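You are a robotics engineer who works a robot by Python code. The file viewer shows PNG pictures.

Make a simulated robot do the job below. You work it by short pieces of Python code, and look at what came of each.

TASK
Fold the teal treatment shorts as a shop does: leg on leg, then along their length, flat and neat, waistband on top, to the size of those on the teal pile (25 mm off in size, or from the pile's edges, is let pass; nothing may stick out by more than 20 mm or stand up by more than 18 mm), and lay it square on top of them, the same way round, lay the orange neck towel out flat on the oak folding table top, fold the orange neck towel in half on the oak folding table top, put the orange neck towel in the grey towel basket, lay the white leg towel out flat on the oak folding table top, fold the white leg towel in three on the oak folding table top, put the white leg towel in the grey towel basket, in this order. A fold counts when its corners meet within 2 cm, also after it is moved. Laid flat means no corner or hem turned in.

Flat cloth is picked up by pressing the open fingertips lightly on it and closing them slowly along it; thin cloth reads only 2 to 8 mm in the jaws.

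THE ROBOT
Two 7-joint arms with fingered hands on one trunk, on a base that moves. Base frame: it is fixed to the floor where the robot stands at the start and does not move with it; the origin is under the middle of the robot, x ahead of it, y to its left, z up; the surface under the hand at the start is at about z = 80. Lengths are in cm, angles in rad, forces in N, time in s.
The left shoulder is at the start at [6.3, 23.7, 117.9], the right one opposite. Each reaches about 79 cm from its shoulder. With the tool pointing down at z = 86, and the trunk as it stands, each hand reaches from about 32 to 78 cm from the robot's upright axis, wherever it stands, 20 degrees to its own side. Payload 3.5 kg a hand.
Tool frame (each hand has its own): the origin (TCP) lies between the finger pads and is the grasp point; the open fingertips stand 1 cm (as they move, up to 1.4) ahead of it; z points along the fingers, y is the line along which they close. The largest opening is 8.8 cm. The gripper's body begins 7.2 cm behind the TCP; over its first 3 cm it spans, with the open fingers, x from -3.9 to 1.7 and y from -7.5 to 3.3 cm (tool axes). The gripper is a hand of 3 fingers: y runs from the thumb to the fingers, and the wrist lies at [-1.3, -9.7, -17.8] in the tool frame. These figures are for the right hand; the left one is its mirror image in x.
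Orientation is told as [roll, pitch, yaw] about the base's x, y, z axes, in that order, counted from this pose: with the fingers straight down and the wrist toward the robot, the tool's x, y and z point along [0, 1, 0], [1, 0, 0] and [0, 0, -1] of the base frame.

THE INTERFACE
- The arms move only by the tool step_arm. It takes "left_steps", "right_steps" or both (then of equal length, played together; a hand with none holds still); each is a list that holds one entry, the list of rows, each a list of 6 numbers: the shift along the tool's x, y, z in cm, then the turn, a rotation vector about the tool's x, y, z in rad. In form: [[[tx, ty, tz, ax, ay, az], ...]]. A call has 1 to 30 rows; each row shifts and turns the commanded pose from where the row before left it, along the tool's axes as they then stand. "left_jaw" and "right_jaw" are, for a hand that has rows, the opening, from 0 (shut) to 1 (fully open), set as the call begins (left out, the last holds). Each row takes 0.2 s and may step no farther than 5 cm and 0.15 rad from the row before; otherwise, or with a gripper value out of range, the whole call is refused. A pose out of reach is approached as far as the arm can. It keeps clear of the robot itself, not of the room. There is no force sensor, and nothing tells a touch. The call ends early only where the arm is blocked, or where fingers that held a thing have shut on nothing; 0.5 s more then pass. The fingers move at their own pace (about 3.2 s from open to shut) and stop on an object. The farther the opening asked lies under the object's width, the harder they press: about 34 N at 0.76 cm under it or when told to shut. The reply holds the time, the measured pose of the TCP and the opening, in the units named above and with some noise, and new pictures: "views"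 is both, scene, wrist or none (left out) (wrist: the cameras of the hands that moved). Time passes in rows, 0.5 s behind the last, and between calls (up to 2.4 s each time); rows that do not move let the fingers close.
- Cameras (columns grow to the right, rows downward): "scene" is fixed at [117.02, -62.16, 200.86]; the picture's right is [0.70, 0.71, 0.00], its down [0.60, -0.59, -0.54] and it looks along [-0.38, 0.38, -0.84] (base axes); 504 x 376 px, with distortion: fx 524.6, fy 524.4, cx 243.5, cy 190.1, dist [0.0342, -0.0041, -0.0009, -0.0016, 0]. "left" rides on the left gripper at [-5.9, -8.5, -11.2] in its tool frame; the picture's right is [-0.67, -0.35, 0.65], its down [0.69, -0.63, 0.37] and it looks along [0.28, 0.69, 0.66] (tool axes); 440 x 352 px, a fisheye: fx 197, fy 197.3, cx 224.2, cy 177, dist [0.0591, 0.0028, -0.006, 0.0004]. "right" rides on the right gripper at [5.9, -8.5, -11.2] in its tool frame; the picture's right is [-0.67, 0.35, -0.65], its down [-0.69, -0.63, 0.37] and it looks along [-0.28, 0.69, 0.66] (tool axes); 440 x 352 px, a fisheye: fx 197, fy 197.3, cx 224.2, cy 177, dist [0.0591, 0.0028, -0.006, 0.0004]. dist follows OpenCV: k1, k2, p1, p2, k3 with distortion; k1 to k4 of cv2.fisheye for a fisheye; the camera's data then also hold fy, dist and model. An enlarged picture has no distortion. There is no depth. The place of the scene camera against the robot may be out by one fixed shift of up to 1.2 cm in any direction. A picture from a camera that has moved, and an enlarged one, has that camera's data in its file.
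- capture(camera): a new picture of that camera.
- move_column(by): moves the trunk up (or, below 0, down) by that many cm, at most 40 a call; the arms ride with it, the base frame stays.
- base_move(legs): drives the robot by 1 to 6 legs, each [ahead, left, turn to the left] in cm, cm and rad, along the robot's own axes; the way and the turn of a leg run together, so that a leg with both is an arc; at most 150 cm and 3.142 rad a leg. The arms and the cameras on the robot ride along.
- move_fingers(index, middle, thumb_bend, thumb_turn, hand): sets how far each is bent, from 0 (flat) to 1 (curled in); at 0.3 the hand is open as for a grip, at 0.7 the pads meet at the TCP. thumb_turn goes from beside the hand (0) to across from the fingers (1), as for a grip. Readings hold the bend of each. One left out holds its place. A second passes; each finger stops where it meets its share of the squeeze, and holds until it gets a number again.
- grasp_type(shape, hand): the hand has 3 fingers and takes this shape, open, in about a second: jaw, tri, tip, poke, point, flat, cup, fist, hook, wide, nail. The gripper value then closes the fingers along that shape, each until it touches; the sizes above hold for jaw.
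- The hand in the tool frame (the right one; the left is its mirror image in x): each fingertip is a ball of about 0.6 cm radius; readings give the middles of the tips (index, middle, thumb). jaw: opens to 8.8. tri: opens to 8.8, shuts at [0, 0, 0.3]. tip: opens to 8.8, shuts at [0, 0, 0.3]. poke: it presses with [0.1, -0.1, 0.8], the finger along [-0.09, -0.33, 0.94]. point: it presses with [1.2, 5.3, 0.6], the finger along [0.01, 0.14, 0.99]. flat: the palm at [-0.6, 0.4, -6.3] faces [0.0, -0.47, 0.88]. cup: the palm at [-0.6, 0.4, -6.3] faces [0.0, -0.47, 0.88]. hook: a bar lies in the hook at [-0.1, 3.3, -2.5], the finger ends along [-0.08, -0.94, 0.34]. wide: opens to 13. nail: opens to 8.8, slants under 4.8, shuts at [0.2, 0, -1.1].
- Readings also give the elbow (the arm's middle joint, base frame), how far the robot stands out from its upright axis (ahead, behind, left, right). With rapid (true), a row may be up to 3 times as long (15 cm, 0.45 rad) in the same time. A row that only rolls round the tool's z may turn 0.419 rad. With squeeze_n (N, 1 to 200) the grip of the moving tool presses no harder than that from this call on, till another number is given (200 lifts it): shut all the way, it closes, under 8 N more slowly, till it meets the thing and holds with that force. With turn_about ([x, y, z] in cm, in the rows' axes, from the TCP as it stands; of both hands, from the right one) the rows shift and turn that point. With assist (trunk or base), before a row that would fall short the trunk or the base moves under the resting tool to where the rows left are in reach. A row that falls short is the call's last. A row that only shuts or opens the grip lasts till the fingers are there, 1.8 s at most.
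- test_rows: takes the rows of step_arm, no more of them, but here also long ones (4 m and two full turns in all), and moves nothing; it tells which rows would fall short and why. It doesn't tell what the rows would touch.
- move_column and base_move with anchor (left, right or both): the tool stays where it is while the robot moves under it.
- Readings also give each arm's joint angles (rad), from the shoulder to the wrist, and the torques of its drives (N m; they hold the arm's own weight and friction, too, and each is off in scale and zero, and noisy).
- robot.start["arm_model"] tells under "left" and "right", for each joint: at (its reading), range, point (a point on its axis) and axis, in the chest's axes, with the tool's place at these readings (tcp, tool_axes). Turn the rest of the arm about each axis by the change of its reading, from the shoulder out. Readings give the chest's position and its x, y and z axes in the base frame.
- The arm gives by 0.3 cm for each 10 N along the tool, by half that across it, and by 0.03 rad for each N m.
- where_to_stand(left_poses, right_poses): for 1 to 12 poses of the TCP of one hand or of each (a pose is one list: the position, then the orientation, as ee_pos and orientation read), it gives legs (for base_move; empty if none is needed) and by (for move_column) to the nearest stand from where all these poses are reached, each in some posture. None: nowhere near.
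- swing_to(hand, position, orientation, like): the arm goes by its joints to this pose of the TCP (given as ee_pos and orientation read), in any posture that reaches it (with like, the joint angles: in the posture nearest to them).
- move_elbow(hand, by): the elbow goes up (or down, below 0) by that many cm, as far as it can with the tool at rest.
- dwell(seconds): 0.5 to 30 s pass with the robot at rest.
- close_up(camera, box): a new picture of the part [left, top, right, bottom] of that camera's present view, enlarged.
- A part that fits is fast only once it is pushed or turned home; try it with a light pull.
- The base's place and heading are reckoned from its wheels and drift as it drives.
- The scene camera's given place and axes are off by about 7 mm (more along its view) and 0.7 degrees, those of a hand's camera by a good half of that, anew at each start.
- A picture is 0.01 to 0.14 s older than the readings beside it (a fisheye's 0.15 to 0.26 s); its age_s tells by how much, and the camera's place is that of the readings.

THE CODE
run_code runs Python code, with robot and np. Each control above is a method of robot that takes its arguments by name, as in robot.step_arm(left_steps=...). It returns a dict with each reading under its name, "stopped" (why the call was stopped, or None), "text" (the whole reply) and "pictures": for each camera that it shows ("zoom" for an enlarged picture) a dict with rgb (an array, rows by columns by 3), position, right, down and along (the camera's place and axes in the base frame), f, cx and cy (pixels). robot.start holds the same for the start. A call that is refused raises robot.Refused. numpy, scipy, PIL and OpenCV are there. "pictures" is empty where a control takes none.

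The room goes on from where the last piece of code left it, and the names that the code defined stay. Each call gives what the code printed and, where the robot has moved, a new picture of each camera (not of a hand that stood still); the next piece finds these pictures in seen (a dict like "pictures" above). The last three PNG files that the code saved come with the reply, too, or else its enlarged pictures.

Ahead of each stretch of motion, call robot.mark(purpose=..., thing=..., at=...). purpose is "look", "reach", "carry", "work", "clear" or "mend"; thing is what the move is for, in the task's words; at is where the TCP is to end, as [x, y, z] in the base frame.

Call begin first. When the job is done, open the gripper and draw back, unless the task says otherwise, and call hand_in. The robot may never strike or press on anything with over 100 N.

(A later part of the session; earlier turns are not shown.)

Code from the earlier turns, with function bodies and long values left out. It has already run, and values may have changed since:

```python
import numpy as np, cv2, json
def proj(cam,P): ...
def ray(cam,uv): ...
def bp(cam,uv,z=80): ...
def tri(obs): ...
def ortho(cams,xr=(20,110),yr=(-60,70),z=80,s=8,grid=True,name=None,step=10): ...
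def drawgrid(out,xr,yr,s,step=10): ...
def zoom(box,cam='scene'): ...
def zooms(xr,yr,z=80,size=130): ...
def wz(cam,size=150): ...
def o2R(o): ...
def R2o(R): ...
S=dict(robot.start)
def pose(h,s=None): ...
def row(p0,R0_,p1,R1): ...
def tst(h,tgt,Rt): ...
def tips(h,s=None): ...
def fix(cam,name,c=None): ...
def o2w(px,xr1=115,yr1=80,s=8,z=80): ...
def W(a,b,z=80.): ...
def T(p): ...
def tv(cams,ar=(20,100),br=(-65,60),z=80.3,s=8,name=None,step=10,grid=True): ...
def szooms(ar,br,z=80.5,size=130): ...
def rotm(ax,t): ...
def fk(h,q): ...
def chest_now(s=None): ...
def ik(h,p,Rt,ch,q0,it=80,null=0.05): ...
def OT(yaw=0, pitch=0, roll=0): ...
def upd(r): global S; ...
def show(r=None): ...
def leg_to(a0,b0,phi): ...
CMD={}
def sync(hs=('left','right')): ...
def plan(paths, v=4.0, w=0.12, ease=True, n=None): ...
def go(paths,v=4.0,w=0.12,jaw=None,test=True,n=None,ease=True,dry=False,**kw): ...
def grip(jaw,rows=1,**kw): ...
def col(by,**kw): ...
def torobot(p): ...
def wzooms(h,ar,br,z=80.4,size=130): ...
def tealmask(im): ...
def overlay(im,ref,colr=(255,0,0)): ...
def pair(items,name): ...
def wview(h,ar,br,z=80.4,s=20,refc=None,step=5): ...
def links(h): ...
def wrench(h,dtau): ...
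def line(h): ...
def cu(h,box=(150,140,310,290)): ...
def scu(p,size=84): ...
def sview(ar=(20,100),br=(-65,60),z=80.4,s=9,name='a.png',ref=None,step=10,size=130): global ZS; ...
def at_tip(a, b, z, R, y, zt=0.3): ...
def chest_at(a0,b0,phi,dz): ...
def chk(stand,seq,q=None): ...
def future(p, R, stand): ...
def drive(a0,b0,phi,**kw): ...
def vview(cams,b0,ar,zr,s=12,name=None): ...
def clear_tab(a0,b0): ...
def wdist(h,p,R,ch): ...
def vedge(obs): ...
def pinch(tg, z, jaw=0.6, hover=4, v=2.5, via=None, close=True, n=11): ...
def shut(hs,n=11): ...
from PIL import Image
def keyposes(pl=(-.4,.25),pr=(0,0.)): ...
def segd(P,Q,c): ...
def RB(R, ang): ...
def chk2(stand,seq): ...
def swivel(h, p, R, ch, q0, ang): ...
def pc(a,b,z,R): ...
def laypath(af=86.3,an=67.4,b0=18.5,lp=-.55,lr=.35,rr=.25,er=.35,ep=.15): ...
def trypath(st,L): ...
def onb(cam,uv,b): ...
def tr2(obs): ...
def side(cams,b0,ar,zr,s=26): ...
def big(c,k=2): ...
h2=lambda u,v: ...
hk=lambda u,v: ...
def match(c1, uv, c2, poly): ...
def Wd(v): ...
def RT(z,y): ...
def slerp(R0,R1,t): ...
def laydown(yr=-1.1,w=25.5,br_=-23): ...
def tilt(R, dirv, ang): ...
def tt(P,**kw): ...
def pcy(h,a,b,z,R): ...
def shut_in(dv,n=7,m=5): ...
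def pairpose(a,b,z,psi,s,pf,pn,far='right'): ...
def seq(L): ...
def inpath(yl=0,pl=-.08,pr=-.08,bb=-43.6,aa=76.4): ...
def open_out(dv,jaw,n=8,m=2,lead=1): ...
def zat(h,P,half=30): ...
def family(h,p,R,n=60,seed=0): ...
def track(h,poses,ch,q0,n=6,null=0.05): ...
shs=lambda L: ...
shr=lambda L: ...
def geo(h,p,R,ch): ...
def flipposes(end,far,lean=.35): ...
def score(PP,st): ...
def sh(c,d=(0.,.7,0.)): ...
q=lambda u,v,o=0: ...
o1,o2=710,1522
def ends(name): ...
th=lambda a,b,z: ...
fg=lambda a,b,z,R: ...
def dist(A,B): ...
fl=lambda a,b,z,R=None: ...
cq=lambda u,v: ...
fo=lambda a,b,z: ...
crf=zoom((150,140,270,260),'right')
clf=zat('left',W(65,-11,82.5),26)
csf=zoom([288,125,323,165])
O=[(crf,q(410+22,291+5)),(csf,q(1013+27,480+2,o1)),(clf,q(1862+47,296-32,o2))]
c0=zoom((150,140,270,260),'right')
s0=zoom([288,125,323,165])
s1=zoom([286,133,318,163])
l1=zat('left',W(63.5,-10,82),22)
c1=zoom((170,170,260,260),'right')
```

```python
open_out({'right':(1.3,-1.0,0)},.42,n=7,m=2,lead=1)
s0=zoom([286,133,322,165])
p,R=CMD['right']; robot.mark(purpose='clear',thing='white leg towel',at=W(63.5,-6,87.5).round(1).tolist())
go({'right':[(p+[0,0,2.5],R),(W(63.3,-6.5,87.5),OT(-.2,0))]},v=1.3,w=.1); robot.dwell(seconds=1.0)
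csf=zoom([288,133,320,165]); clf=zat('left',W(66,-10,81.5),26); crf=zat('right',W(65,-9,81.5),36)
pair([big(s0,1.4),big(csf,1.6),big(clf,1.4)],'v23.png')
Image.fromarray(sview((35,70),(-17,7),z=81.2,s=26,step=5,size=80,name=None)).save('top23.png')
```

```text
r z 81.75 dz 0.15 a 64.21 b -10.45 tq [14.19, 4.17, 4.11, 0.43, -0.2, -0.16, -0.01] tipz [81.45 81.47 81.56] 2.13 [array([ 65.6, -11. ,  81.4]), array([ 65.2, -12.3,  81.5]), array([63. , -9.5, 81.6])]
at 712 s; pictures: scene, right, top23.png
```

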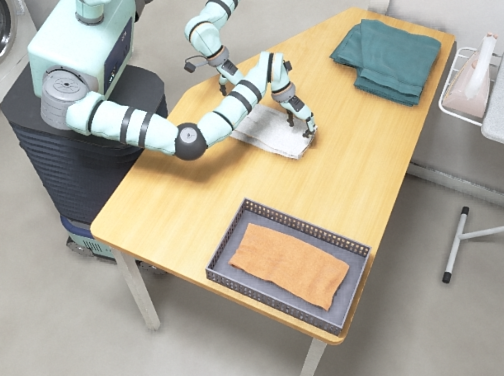

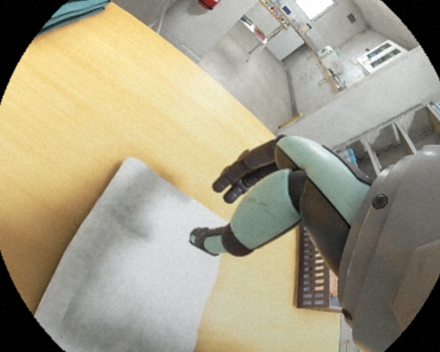

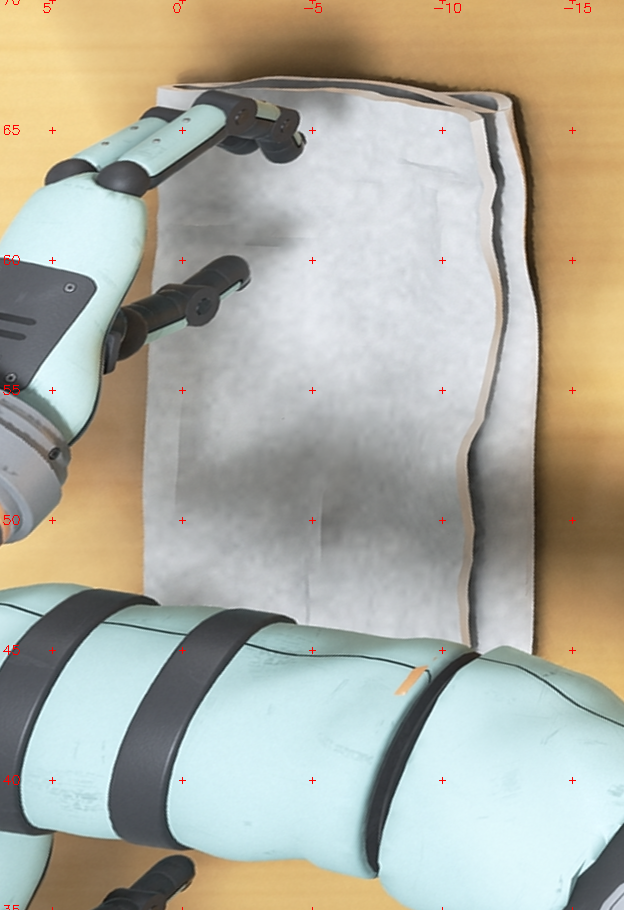

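View /workdir/runs/start0/v23.png

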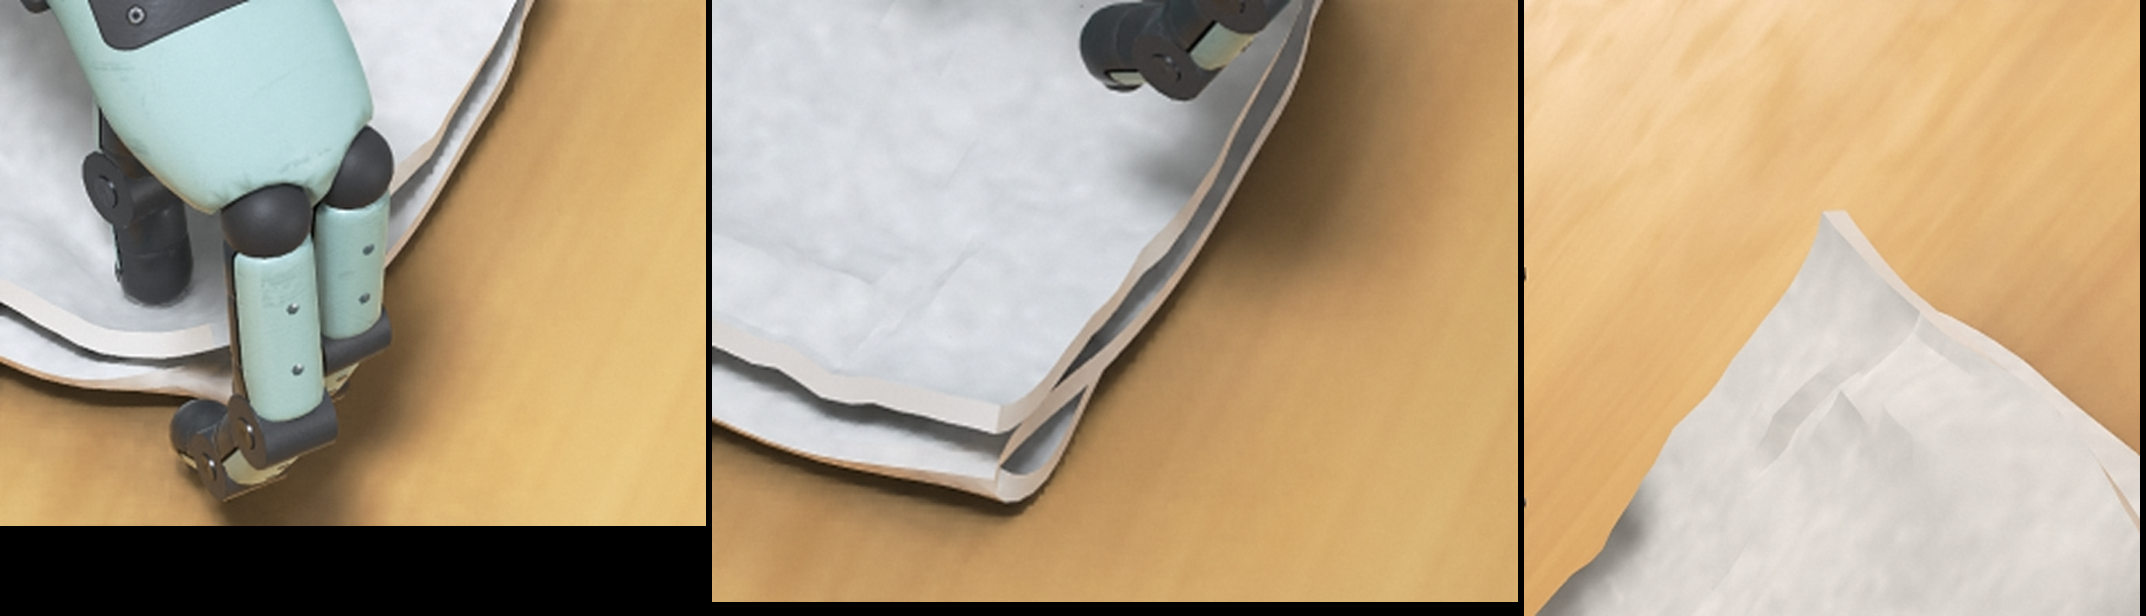

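```python
cor=[(csf,((998-712+34)/1.6,(418+2)/1.6)),(clf,((1835-1524+41)/1.4,(211-28)/1.4))]
print(tr2(cor))
for uv in [(1000,468),(1003,487),(1018,497),(1045,475)]:
    print(uv,[T(bp(csf,((uv[0]-712+34)/1.6,(uv[1]+2)/1.6),z)).round(1) for z in (80.4,81,81.5,82)])
csf2=zoom([295,147,311,163]); Image.fromarray(big(csf2,2)).save('v24.png')
```

```text
(array([ 65.7, -12. ,  83. ]), (array([0.08, 0.08]),))
(1000, 468) [array([ 65.5, -11. ,  80.4]), array([ 65.7, -11.4,  81. ]), array([ 65.8, -11.8,  81.5]), array([ 65.9, -12.2,  82. ])]
(1003, 487) [array([ 65.7, -11.3,  80.4]), array([ 65.8, -11.7,  81. ]), array([ 65.9, -12.1,  81.5]), array([ 66. , -12.5,  82. ])]
(1018, 497) [array([ 66. , -11.4,  80.4]), array([ 66.1, -11.8,  81. ]), array([ 66.2, -12.2,  81.5]), array([ 66.3, -12.5,  82. ])]
(1045, 475) [array([ 66.2, -10.8,  80.4]), array([ 66.3, -11.3,  81. ]), array([ 66.4, -11.6,  81.5]), array([ 66.5, -12. ,  82. ])]
at 712 s; pictures: v24.png
```

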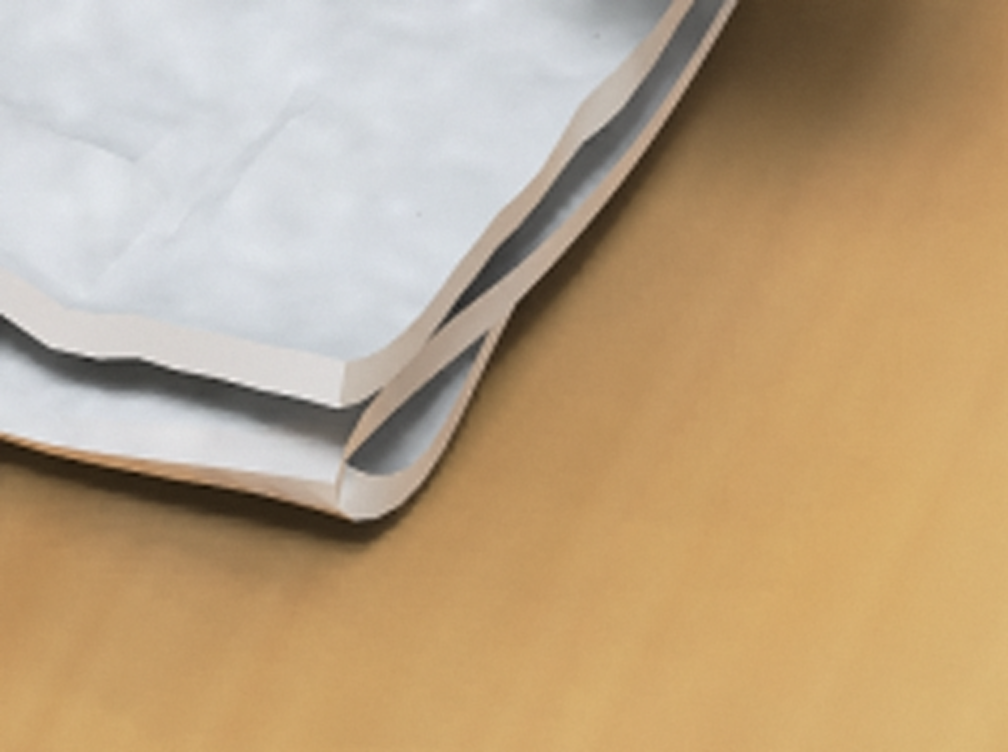

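View /workdir/runs/start0/v24.png

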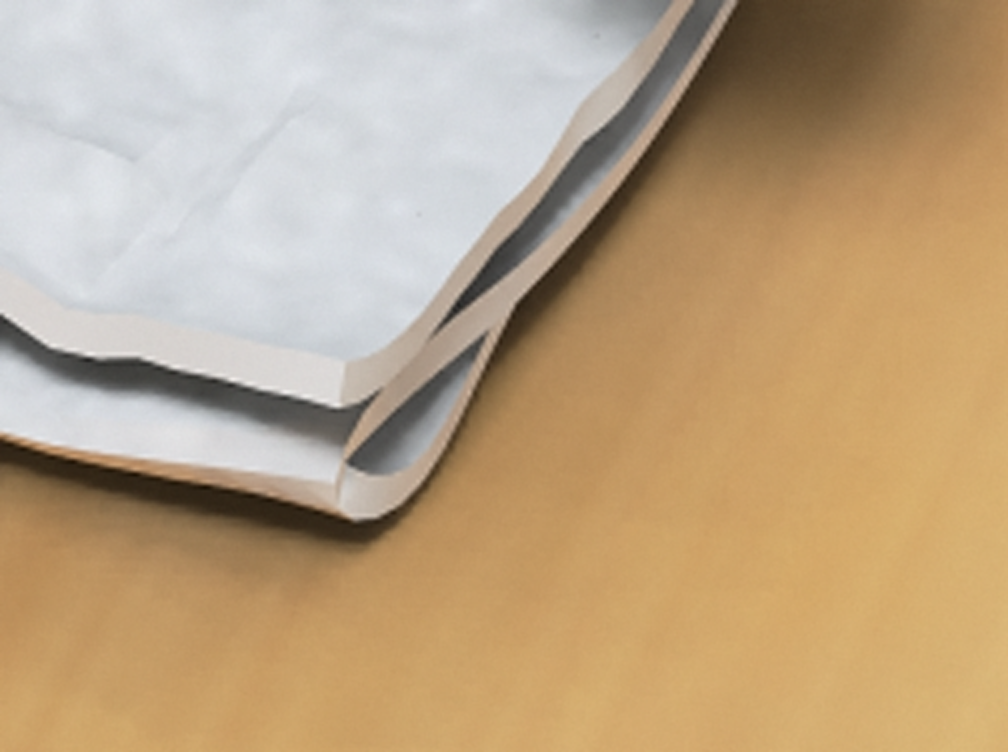

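```python
sync()
Rf=OT(0,0); Rn=OT(0,0)
G1={'right':[(W(62.85,-6.3,84),Rf),(W(62.85,-6.3,81.6),Rf),(W(60.3,-6.3,81.7),Rf),(W(60.3,-6.3,94),Rf)],'left':[(W(43.1,-6.3,84),Rn),(W(43.1,-6.3,81.6),Rn),(W(46.3,-6.3,81.7),Rn),(W(46.3,-6.3,94),Rn)]}
print(tt(G1,v=3))
print(robot.test_rows(**{h+'_steps':[plan(G1,3,.1,True,None)[h][0][:30]] for h in G1})['text'][:600])
for h in G1: track(h,[CMD[h]]+G1[h],chest_now(),S[h+'_joint angles'])
for st in [(-1.5,-51,19.5,-21.5),(-1.5,-51,19.5,-18),(-1.5,-48,15,-21.5),(-1.5,-51,19.5,-15)]:
    ch=chest_at(*st); PP=pairpose(76.5,-43.6,83.5,0,14.2,0,0)
    print(st,{h:np.round(geo(h,*PP[h],ch),1).tolist() for h in PP})
print(S['stands out'])
```

```text
[]
every row is in reach
left fingertips at the last pose, as now bent (base frame): [[48.8, 9.9, 93.6], [48.3, 11.2, 93.7], [42.9, 8.4, 93.7]]
right fingertips at the last pose, as now bent (base frame): [[61.0, 15.3, 93.7], [61.5, 14.0, 93.7], [56.6, 13.2, 93.8]]
   r [63. -6. 84.] err 0.0 0.00 q [ 1.54  0.44 -1.08  1.34  1.25 -1.83  1.92] m 0.84 elb [ 44. -35. 100.]
   r [63. -6. 82.] err 0.0 0.00 q [ 1.51  0.43 -1.11  1.32  1.2  -1.77  1.92] m 0.83 elb [ 44. -35.  99.]
   r [60. -6. 82.] err 0.0 0.00 q [ 1.5   0.45 -1.13  1.44  1.24 -1.86  2.03] m 0.85 elb [ 44. -36.  99.]
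   r [60. -6. 94.] err 0.0 0.00 q [ 1.76  0.54 -1.12  1.46  1.58 -2.01  2.08] m 0.85 elb [ 45. -35. 108.]
   l [43. -6. 84.] err 0.0 0.00 q [ 1.67  0.83 -1.43  2.27  1.35 -1.77  2.24] m 0.25 elb [ 32.  23. 107.]
   l [43. -6. 82.] err 0.0 0.00 q [ 1.57  0.8  -1.42  2.25  1.27 -1.8   2.23] m 0.27 elb [ 31.  23. 103.]
   l [46. -6. 82.] err 0.0 0.00 q [ 1.53  0.78 -1.35  2.13  1.26 -1.75  2.09] m 0.38 elb [ 31.  23. 102.]
   l [46. -6. 94.] err 0.0 0.00 q [ 1.83  0.88 -1.26  2.16  1.66 -1.8   2.08] m 0.36 elb [ 31.  23. 112.]
(-1.5, -51, 19.5, -21.5) {'right': [58.0, 4.4], 'left': [58.1, 39.0]}
(-1.5, -51, 19.5, -18) {'right': [59.4, 4.2], 'left': [59.1, 37.8]}
(-1.5, -48, 15, -21.5) {'right': [58.8, 7.2], 'left': [56.9, 37.5]}
(-1.5, -51, 19.5, -15) {'right': [60.8, 4.1], 'left': [60.1, 36.8]}
[69.0, 26.0, 43.0, 31.0]
at 712 s; pictures: scene
```

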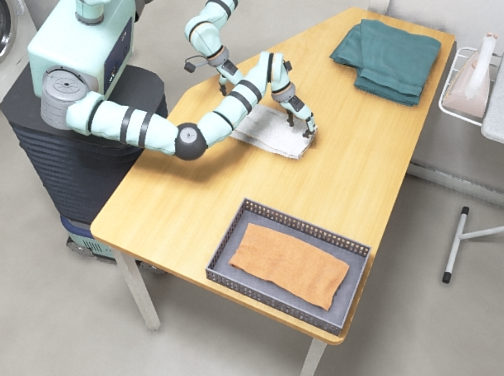

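```python
near_ref=zat('left',W(39,-10,81.5),25)
robot.mark(purpose='reach',thing='white leg towel',at=W(62.85,-6.3,81.8).round(1).tolist())
go({'right':[(W(62.9,-6.3,85),Rf),(W(62.85,-6.3,83.0),Rf)],'left':[(W(43.0,-6.2,85),Rn),(W(43.1,-6.2,83.0),Rn)]},n=8,jaw={'right':.65,'left':.65})
for h in ('right','left'): print(line(h),[T(t).round(1) for t in tips(h)])
pair([big(zoom((150,140,280,270),'right'),1.5),big(zoom([288,125,326,165]),1.6),big(zoom((170,150,300,280),'left'),1.5)],'v25.png')
```

```text
r z 82.94 dz -0.06 a 62.84 b -6.24 tq [15.68, 3.05, 5.68, 1.46, -0.3, 0.04, 0.0] tipz [82.59 82.71 82.72] [array([66.3, -5.6, 82.6]), array([66.3, -7.1, 82.7]), array([59.2, -6.3, 82.7])]
l z 82.98 dz -0.02 a 43.12 b -6.19 tq [10.93, 3.27, 5.16, 0.87, -0.45, -0.29, 0.07] tipz [82.58 82.72 82.68] [array([46.5, -6.7, 82.6]), array([46.4, -5.2, 82.7]), array([39.7, -6.1, 82.7])]
at 714 s; pictures: scene, right, left
```

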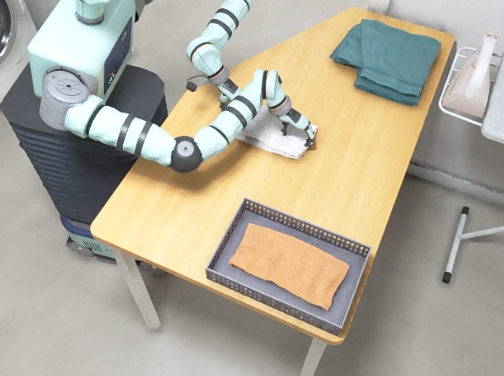

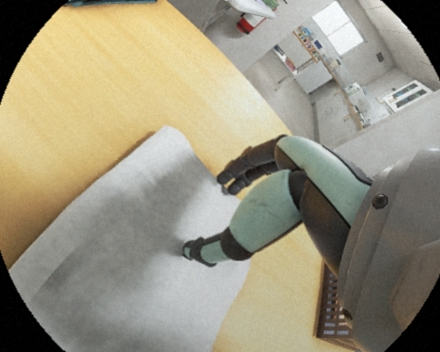

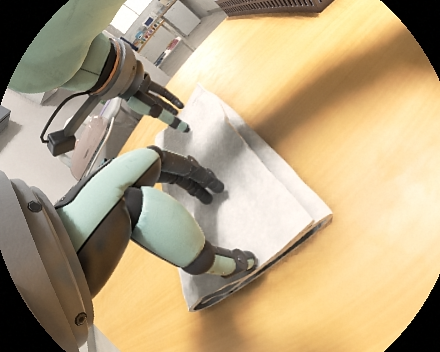

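View /workdir/runs/start0/v25.png

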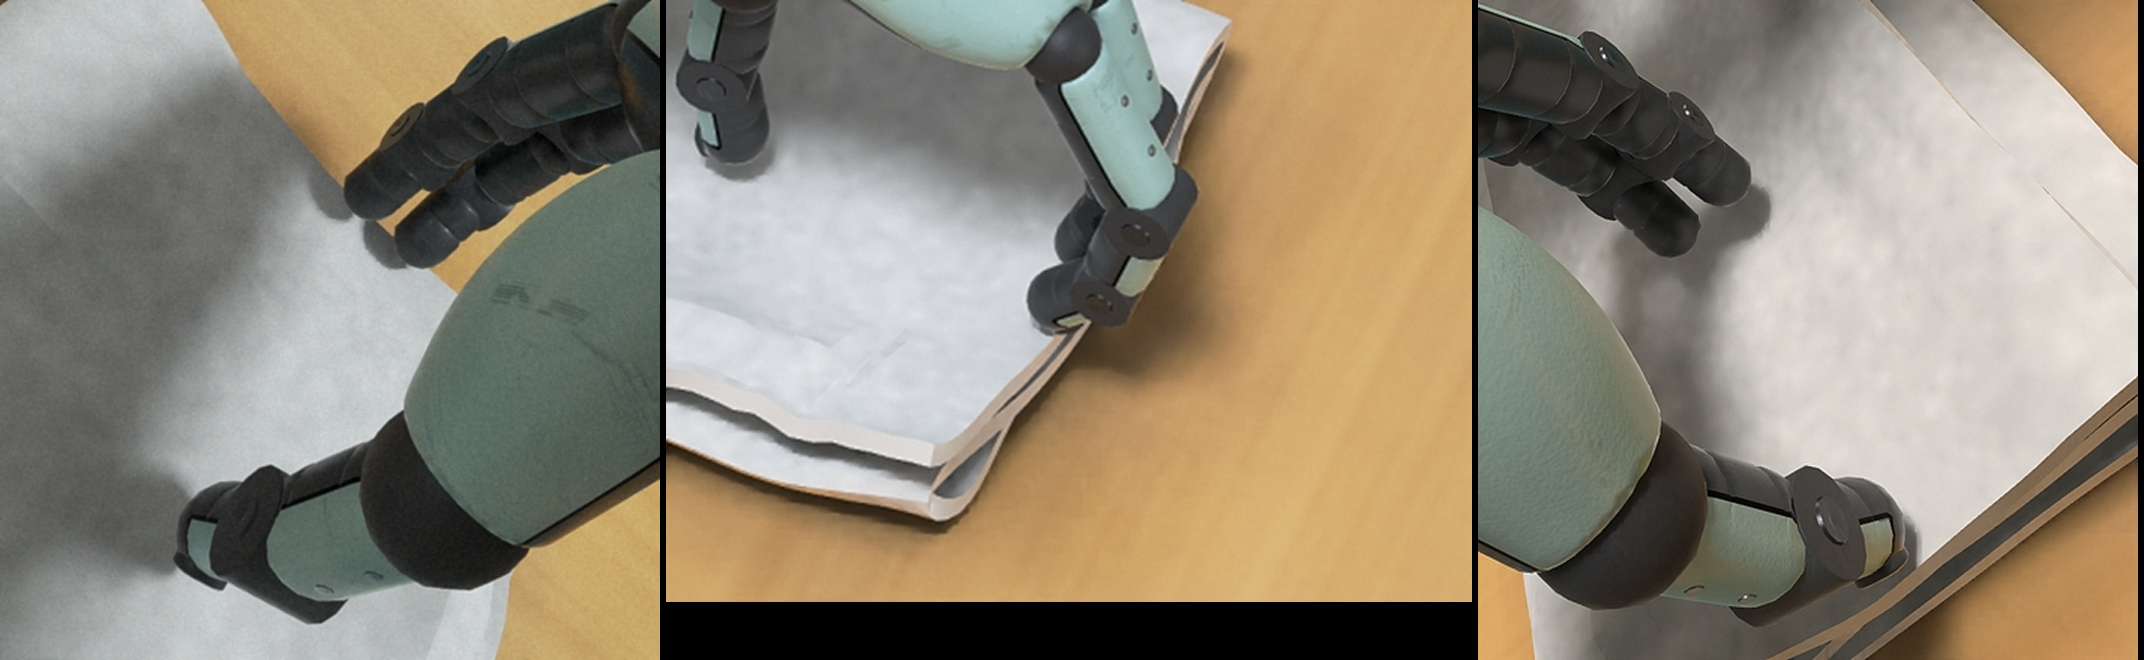

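```python
go({'right':[(W(62.75,-6.3,81.55),Rf)],'left':[(W(43.05,-6.2,81.55),Rn)]},v=.5,test=False)
for h in ('right','left'): print(line(h))
shut_in({'right':(-2.4,0,.05),'left':(3.0,0,.05)},n=9,m=5)
pair([big(zoom((150,140,280,270),'right'),1.5),big(zoom([270,112,326,165]),1.6),big(zoom((170,150,330,310),'left'),1.5)],'v26.png')
```

```text
r z 81.78 dz 0.23 a 62.67 b -6.26 tq [13.06, 2.21, 4.07, 0.83, 0.27, 0.09, -0.04] tipz [81.44 81.56 81.56]
l z 81.80 dz 0.25 a 43.06 b -6.23 tq [8.81, 2.04, 3.33, 0.86, 0.22, 0.03, 0.05] tipz [81.52 81.56 81.48]
r z 81.79 dz 0.19 a 60.25 b -6.30 tq [13.18, 2.63, 4.36, 1.51, 0.07, 0.24, 0.07] tipz [81.48 81.47 81.56] 0.46 [[0.55, 0.5, 0.31], [-0.86, 0.73, 0.32], [0.02, -1.43, 0.23]]
l z 81.91 dz 0.31 a 45.99 b -6.26 tq [9.36, 2.25, 3.15, 1.55, 0.29, 0.15, 0.11] tipz [81.64 81.77 81.68] 0.11 [[-0.54, 0.19, 0.27], [0.84, 0.21, 0.14], [0.08, -1.55, 0.23]]
at 719 s; pictures: scene, right, left
```

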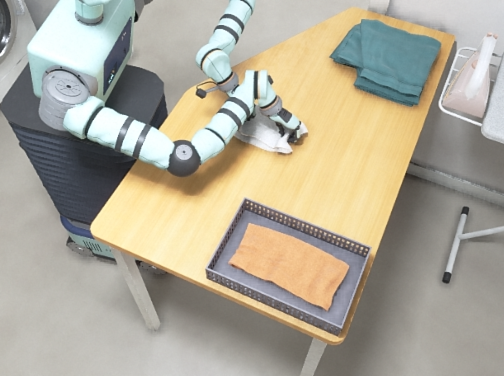

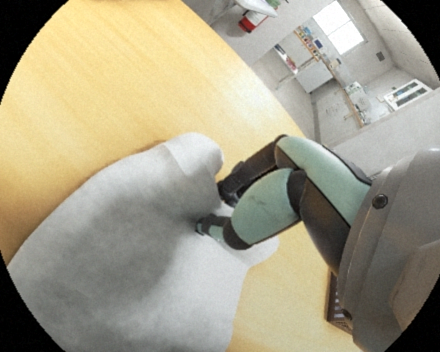

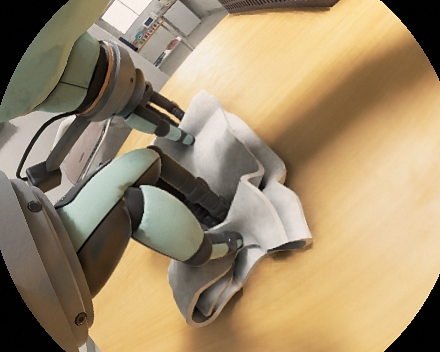

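View /workdir/runs/start0/v26.png

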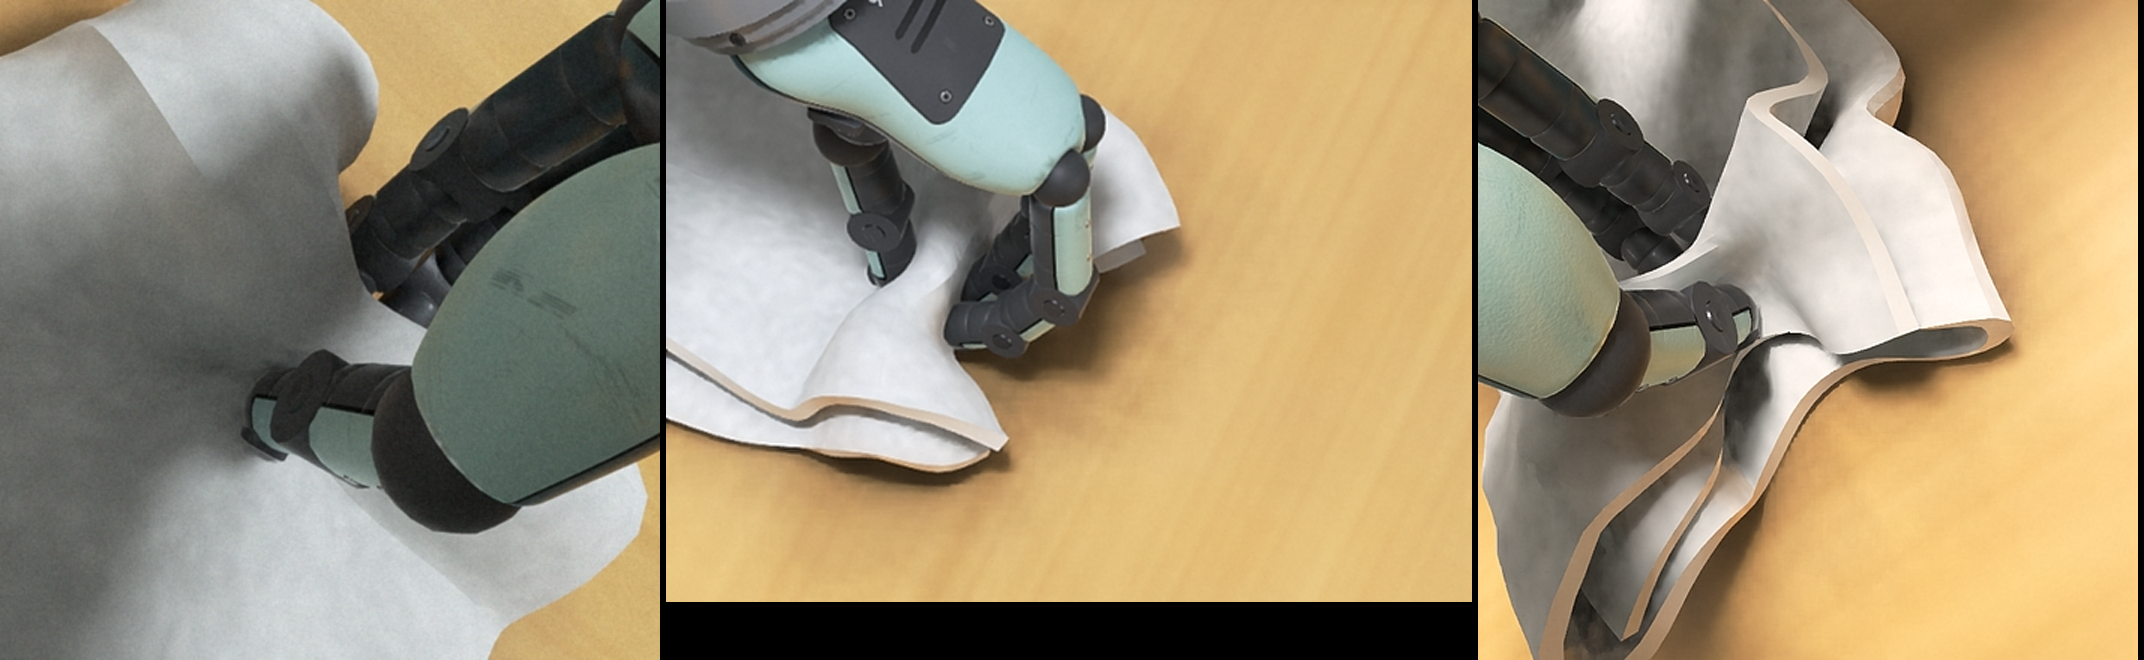

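```python
robot.mark(purpose='carry',thing='white leg towel',at=W(76.5,-43.6,83.5).round(1).tolist())
sep=14.25
go(seq([pairpose(53.2,-6.25,84.5,0,sep,0,0),pairpose(53.8,-7,89,0,sep,0,0)]),v=1.3); show(); robot.dwell(seconds=.5)
for h in ('right','left'): print(S[h+'_fingertips'])
pair([big(zoom((100,100,320,320),'right'),1.5),big(zoom([220,80,330,170]),1.6),big(zoom((130,60,400,330),'left'),1.5)],'v27.png')
```

```text
left T [46.69 -7.05 89.04] rpy [0.003 0.    0.001] w 0.0 q [1.8, 0.83, -1.37, 2.16, 1.5, -1.73, 2.12] elb [ 32.  22. 110.]
right T [60.84 -6.96 88.98] rpy [0.    0.002 0.003] w 0.0 q [1.56, 0.48, -0.98, 1.49, 1.39, -2.07, 2.04] elb [ 45. -36. 101.]
t 720.6 base [ -0.1 -18.2] 11.3 chest [10.43, -14.81, 106.22] pitch 0.256 travel [-14.6, 30.8] stopped None
[[0.46, 0.19, 0.39], [-0.97, 0.48, 0.29], [0.05, -1.72, 0.27]]
[[-0.54, 0.19, 0.27], [0.88, 0.06, 0.37], [0.08, -1.55, 0.23]]
at 721 s; pictures: scene, right, left
```

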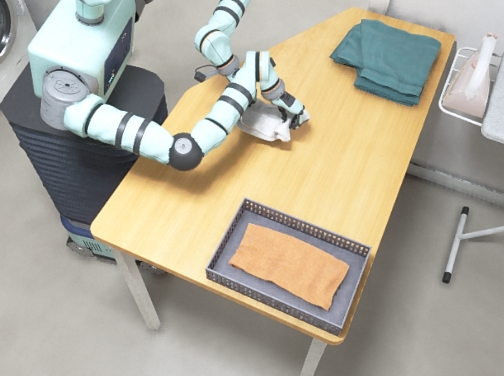

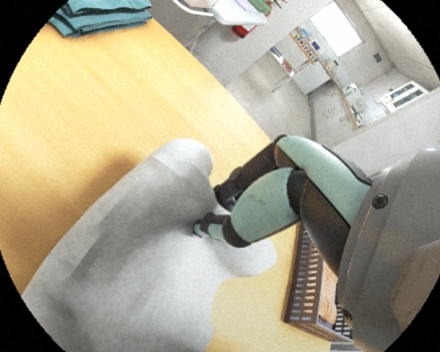

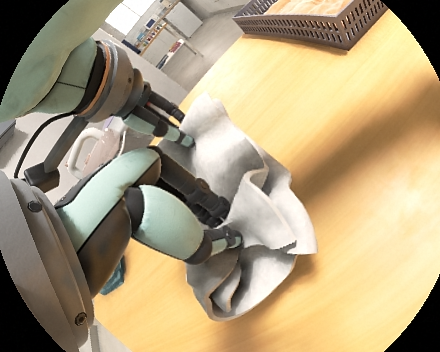

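View /workdir/runs/start0/v27.png

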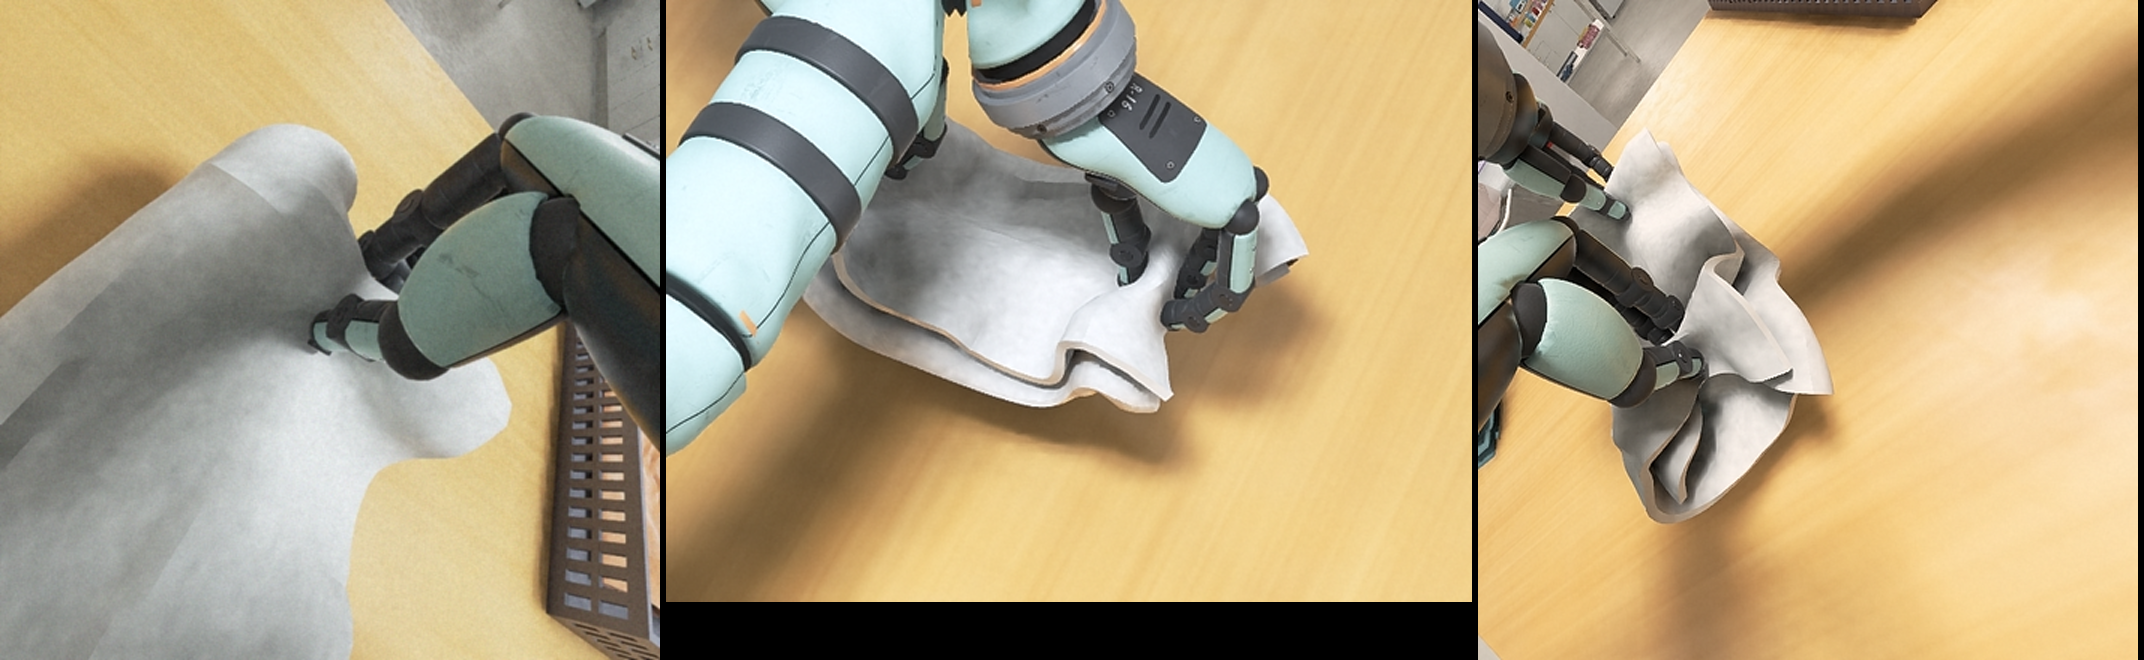

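```python
stand=(-1.3,-50.5,18)
PP=pairpose(66.0,-43.3,95,-.03,sep,-.02,0)
P={h:[future(*PP[h],stand)] for h in PP}
for h in P: print(h,T(P[h][0][0]).round(1),np.round(geo(h,*P[h][0],chest_now()),1)); track(h,[CMD[h]]+P[h],chest_now(),S[h+'_joint angles'])
mid=pairpose(59,-11.5,93.5,-.07,sep,-.01,0)
P={h:[mid[h]]+P[h] for h in P}
t=tt(P,v=2.5); print(t)
if not t:
    go(P,v=2.5); show()
```

```text
right [ 74.6 -20.   95. ] [53.9 10.7]
   r [ 75. -20.  95.] err 0.0 0.00 q [ 1.66  0.67 -0.93  1.09  1.35 -1.78  1.58] m 1.06 elb [ 46. -40. 106.]
left [ 60.5 -17.9  95. ] [51.1 37.1]
   l [ 61. -18.  95.] err 0.0 0.00 q [ 1.91  0.39 -1.23  1.3   1.55 -1.54  1.49] m 0.79 elb [ 36.   9. 110.]
[]
left T [ 60.53 -18.01  94.98] rpy [ 0.004  0.003 -0.145] w 0.0 q [1.92, 0.4, -1.24, 1.32, 1.56, -1.55, 1.51] elb [ 36.   9. 111.]
right T [ 74.64 -20.07  94.89] rpy [ 0.    -0.019 -0.145] w 0.0 q [1.62, 0.65, -0.84, 1.12, 1.31, -1.84, 1.59] elb [ 45. -40. 105.]
t 724.1 base [ -0.1 -18.2] 11.3 chest [10.53, -14.87, 106.22] pitch 0.256 travel [-14.6, 30.8] stopped None
at 724 s; pictures: scene, right, left
```

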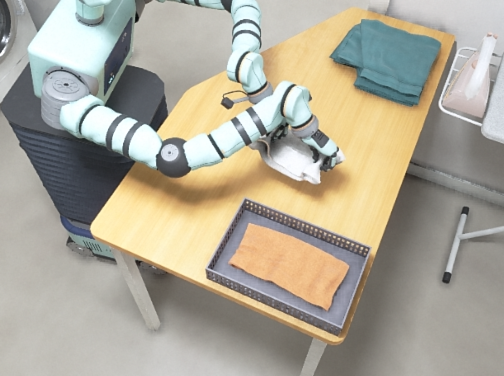

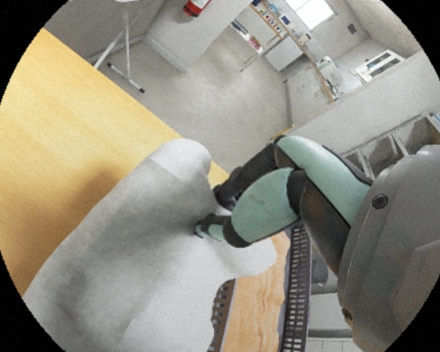

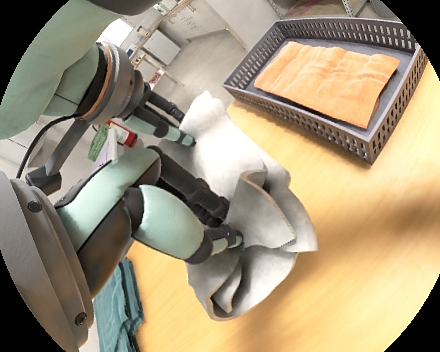

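```python
cs_=zoom([240,120,350,200]); cl=zoom((170,140,340,330),'left')
pair([big(cs_,2),big(cl,1.7)],'v28.png'); print(cs_['rgb'].shape,cl['rgb'].shape)
```

```text
(376, 504, 3) (440, 440, 3)
at 724 s; pictures: v28.png
```

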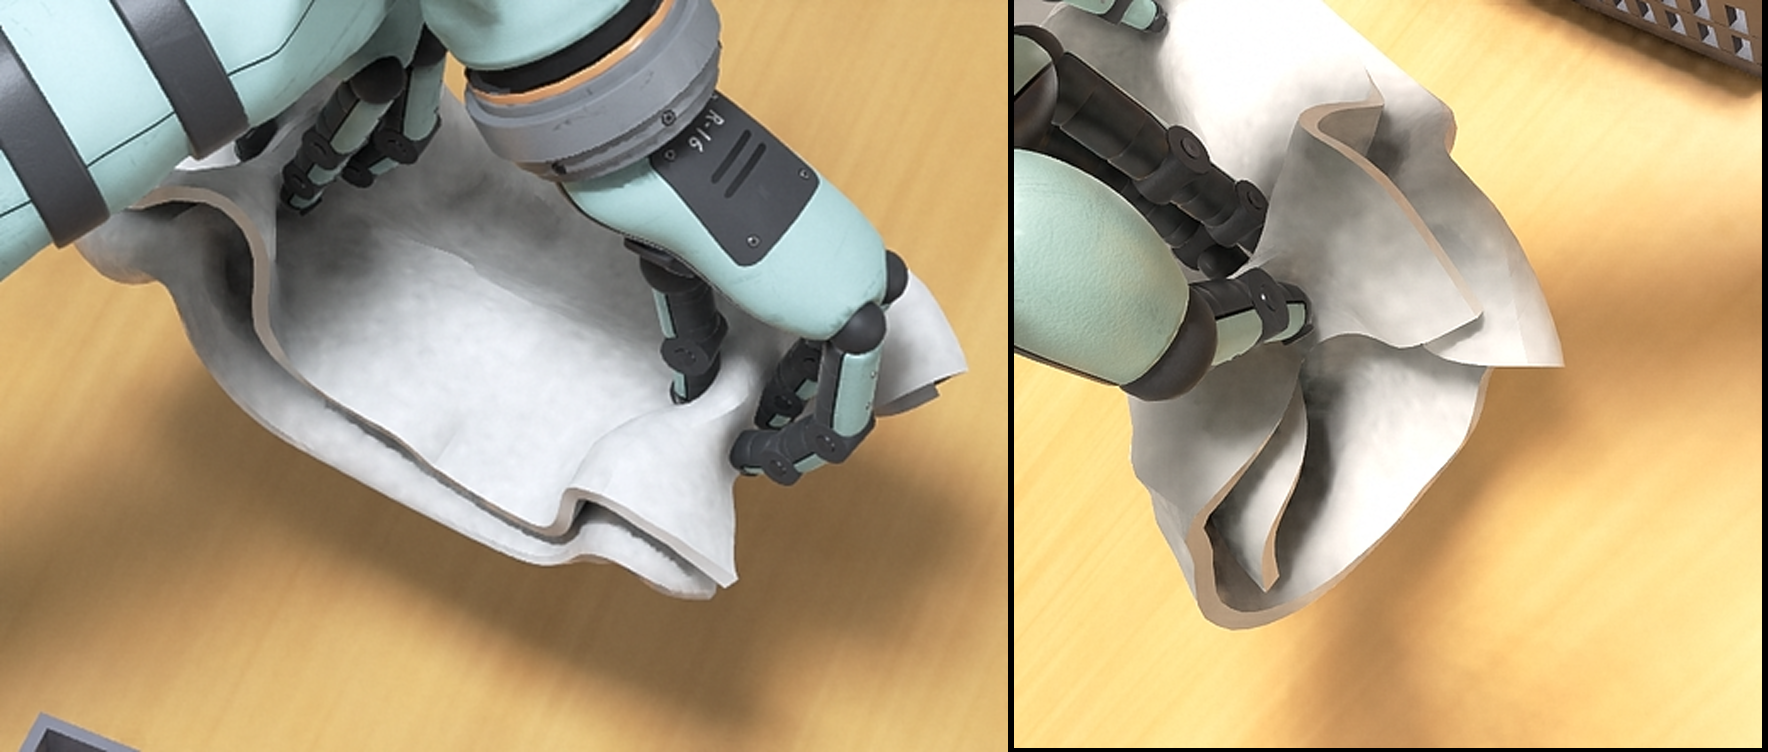

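View /workdir/runs/start0/v28.png

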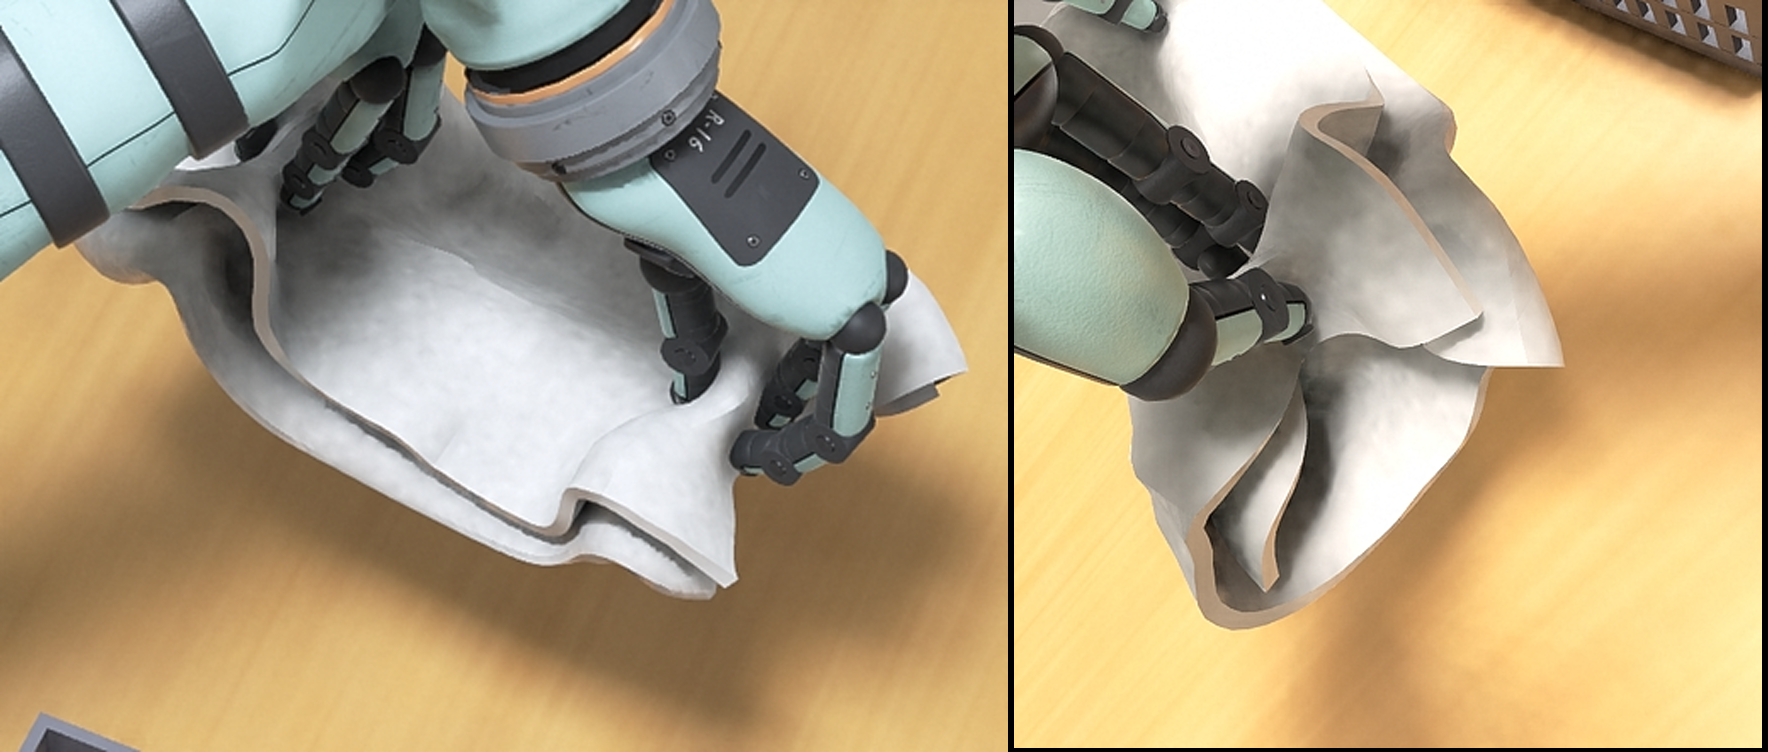

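```python
for uv in [(1430,490),(1330,585),(1480,420)]:
    print([T(bp(cl,((uv[0]-1014)/1.7,uv[1]/1.7),z)).round(1) for z in (88,90,92)])
```

```text
[array([ 55.8, -14.5,  88. ]), array([ 55.3, -15.3,  90. ]), array([ 54.8, -16.2,  92. ])]
[array([ 55.8, -10. ,  88. ]), array([ 55.3, -11.4,  90. ]), array([ 54.8, -12.7,  92. ])]
[array([ 56.1, -16.9,  88. ]), array([ 55.6, -17.6,  90. ]), array([ 55.1, -18.2,  92. ])]
at 724 s; pictures: none, as the robot has not moved
```

```python
drive(*stand); show(); robot.dwell(seconds=.5)
cs_=zoom([190,180,390,345]); Image.fromarray(big(cs_,2.4)).save('v29.png')
for h in ('right','left'): print([(np.array(proj(cs_,t[None]))*2.4).round() for t in tips(h)])
```

```text
left T [ 59.27 -42.69  94.94] rpy [ 0.003  0.003 -0.02 ] w 0.0 q [1.92, 0.4, -1.24, 1.32, 1.56, -1.55, 1.5] elb [ 32. -19. 111.]
right T [ 73.56 -43.02  94.87] rpy [ 0.    -0.019 -0.021] w 0.0 q [1.62, 0.65, -0.84, 1.12, 1.31, -1.84, 1.59] elb [ 47. -67. 105.]
t 726.9 base [ -0.8 -50.7] 18.1 chest [20.24, -45.05, 106.22] pitch 0.256 travel [-14.6, 30.9] stopped None
[array([[580., 298.]]), array([[572., 327.]]), array([[537., 287.]])]
[array([[266., 179.]]), array([[280., 154.]]), array([[235., 151.]])]
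at 727 s; pictures: scene, right, left, v29.png
```

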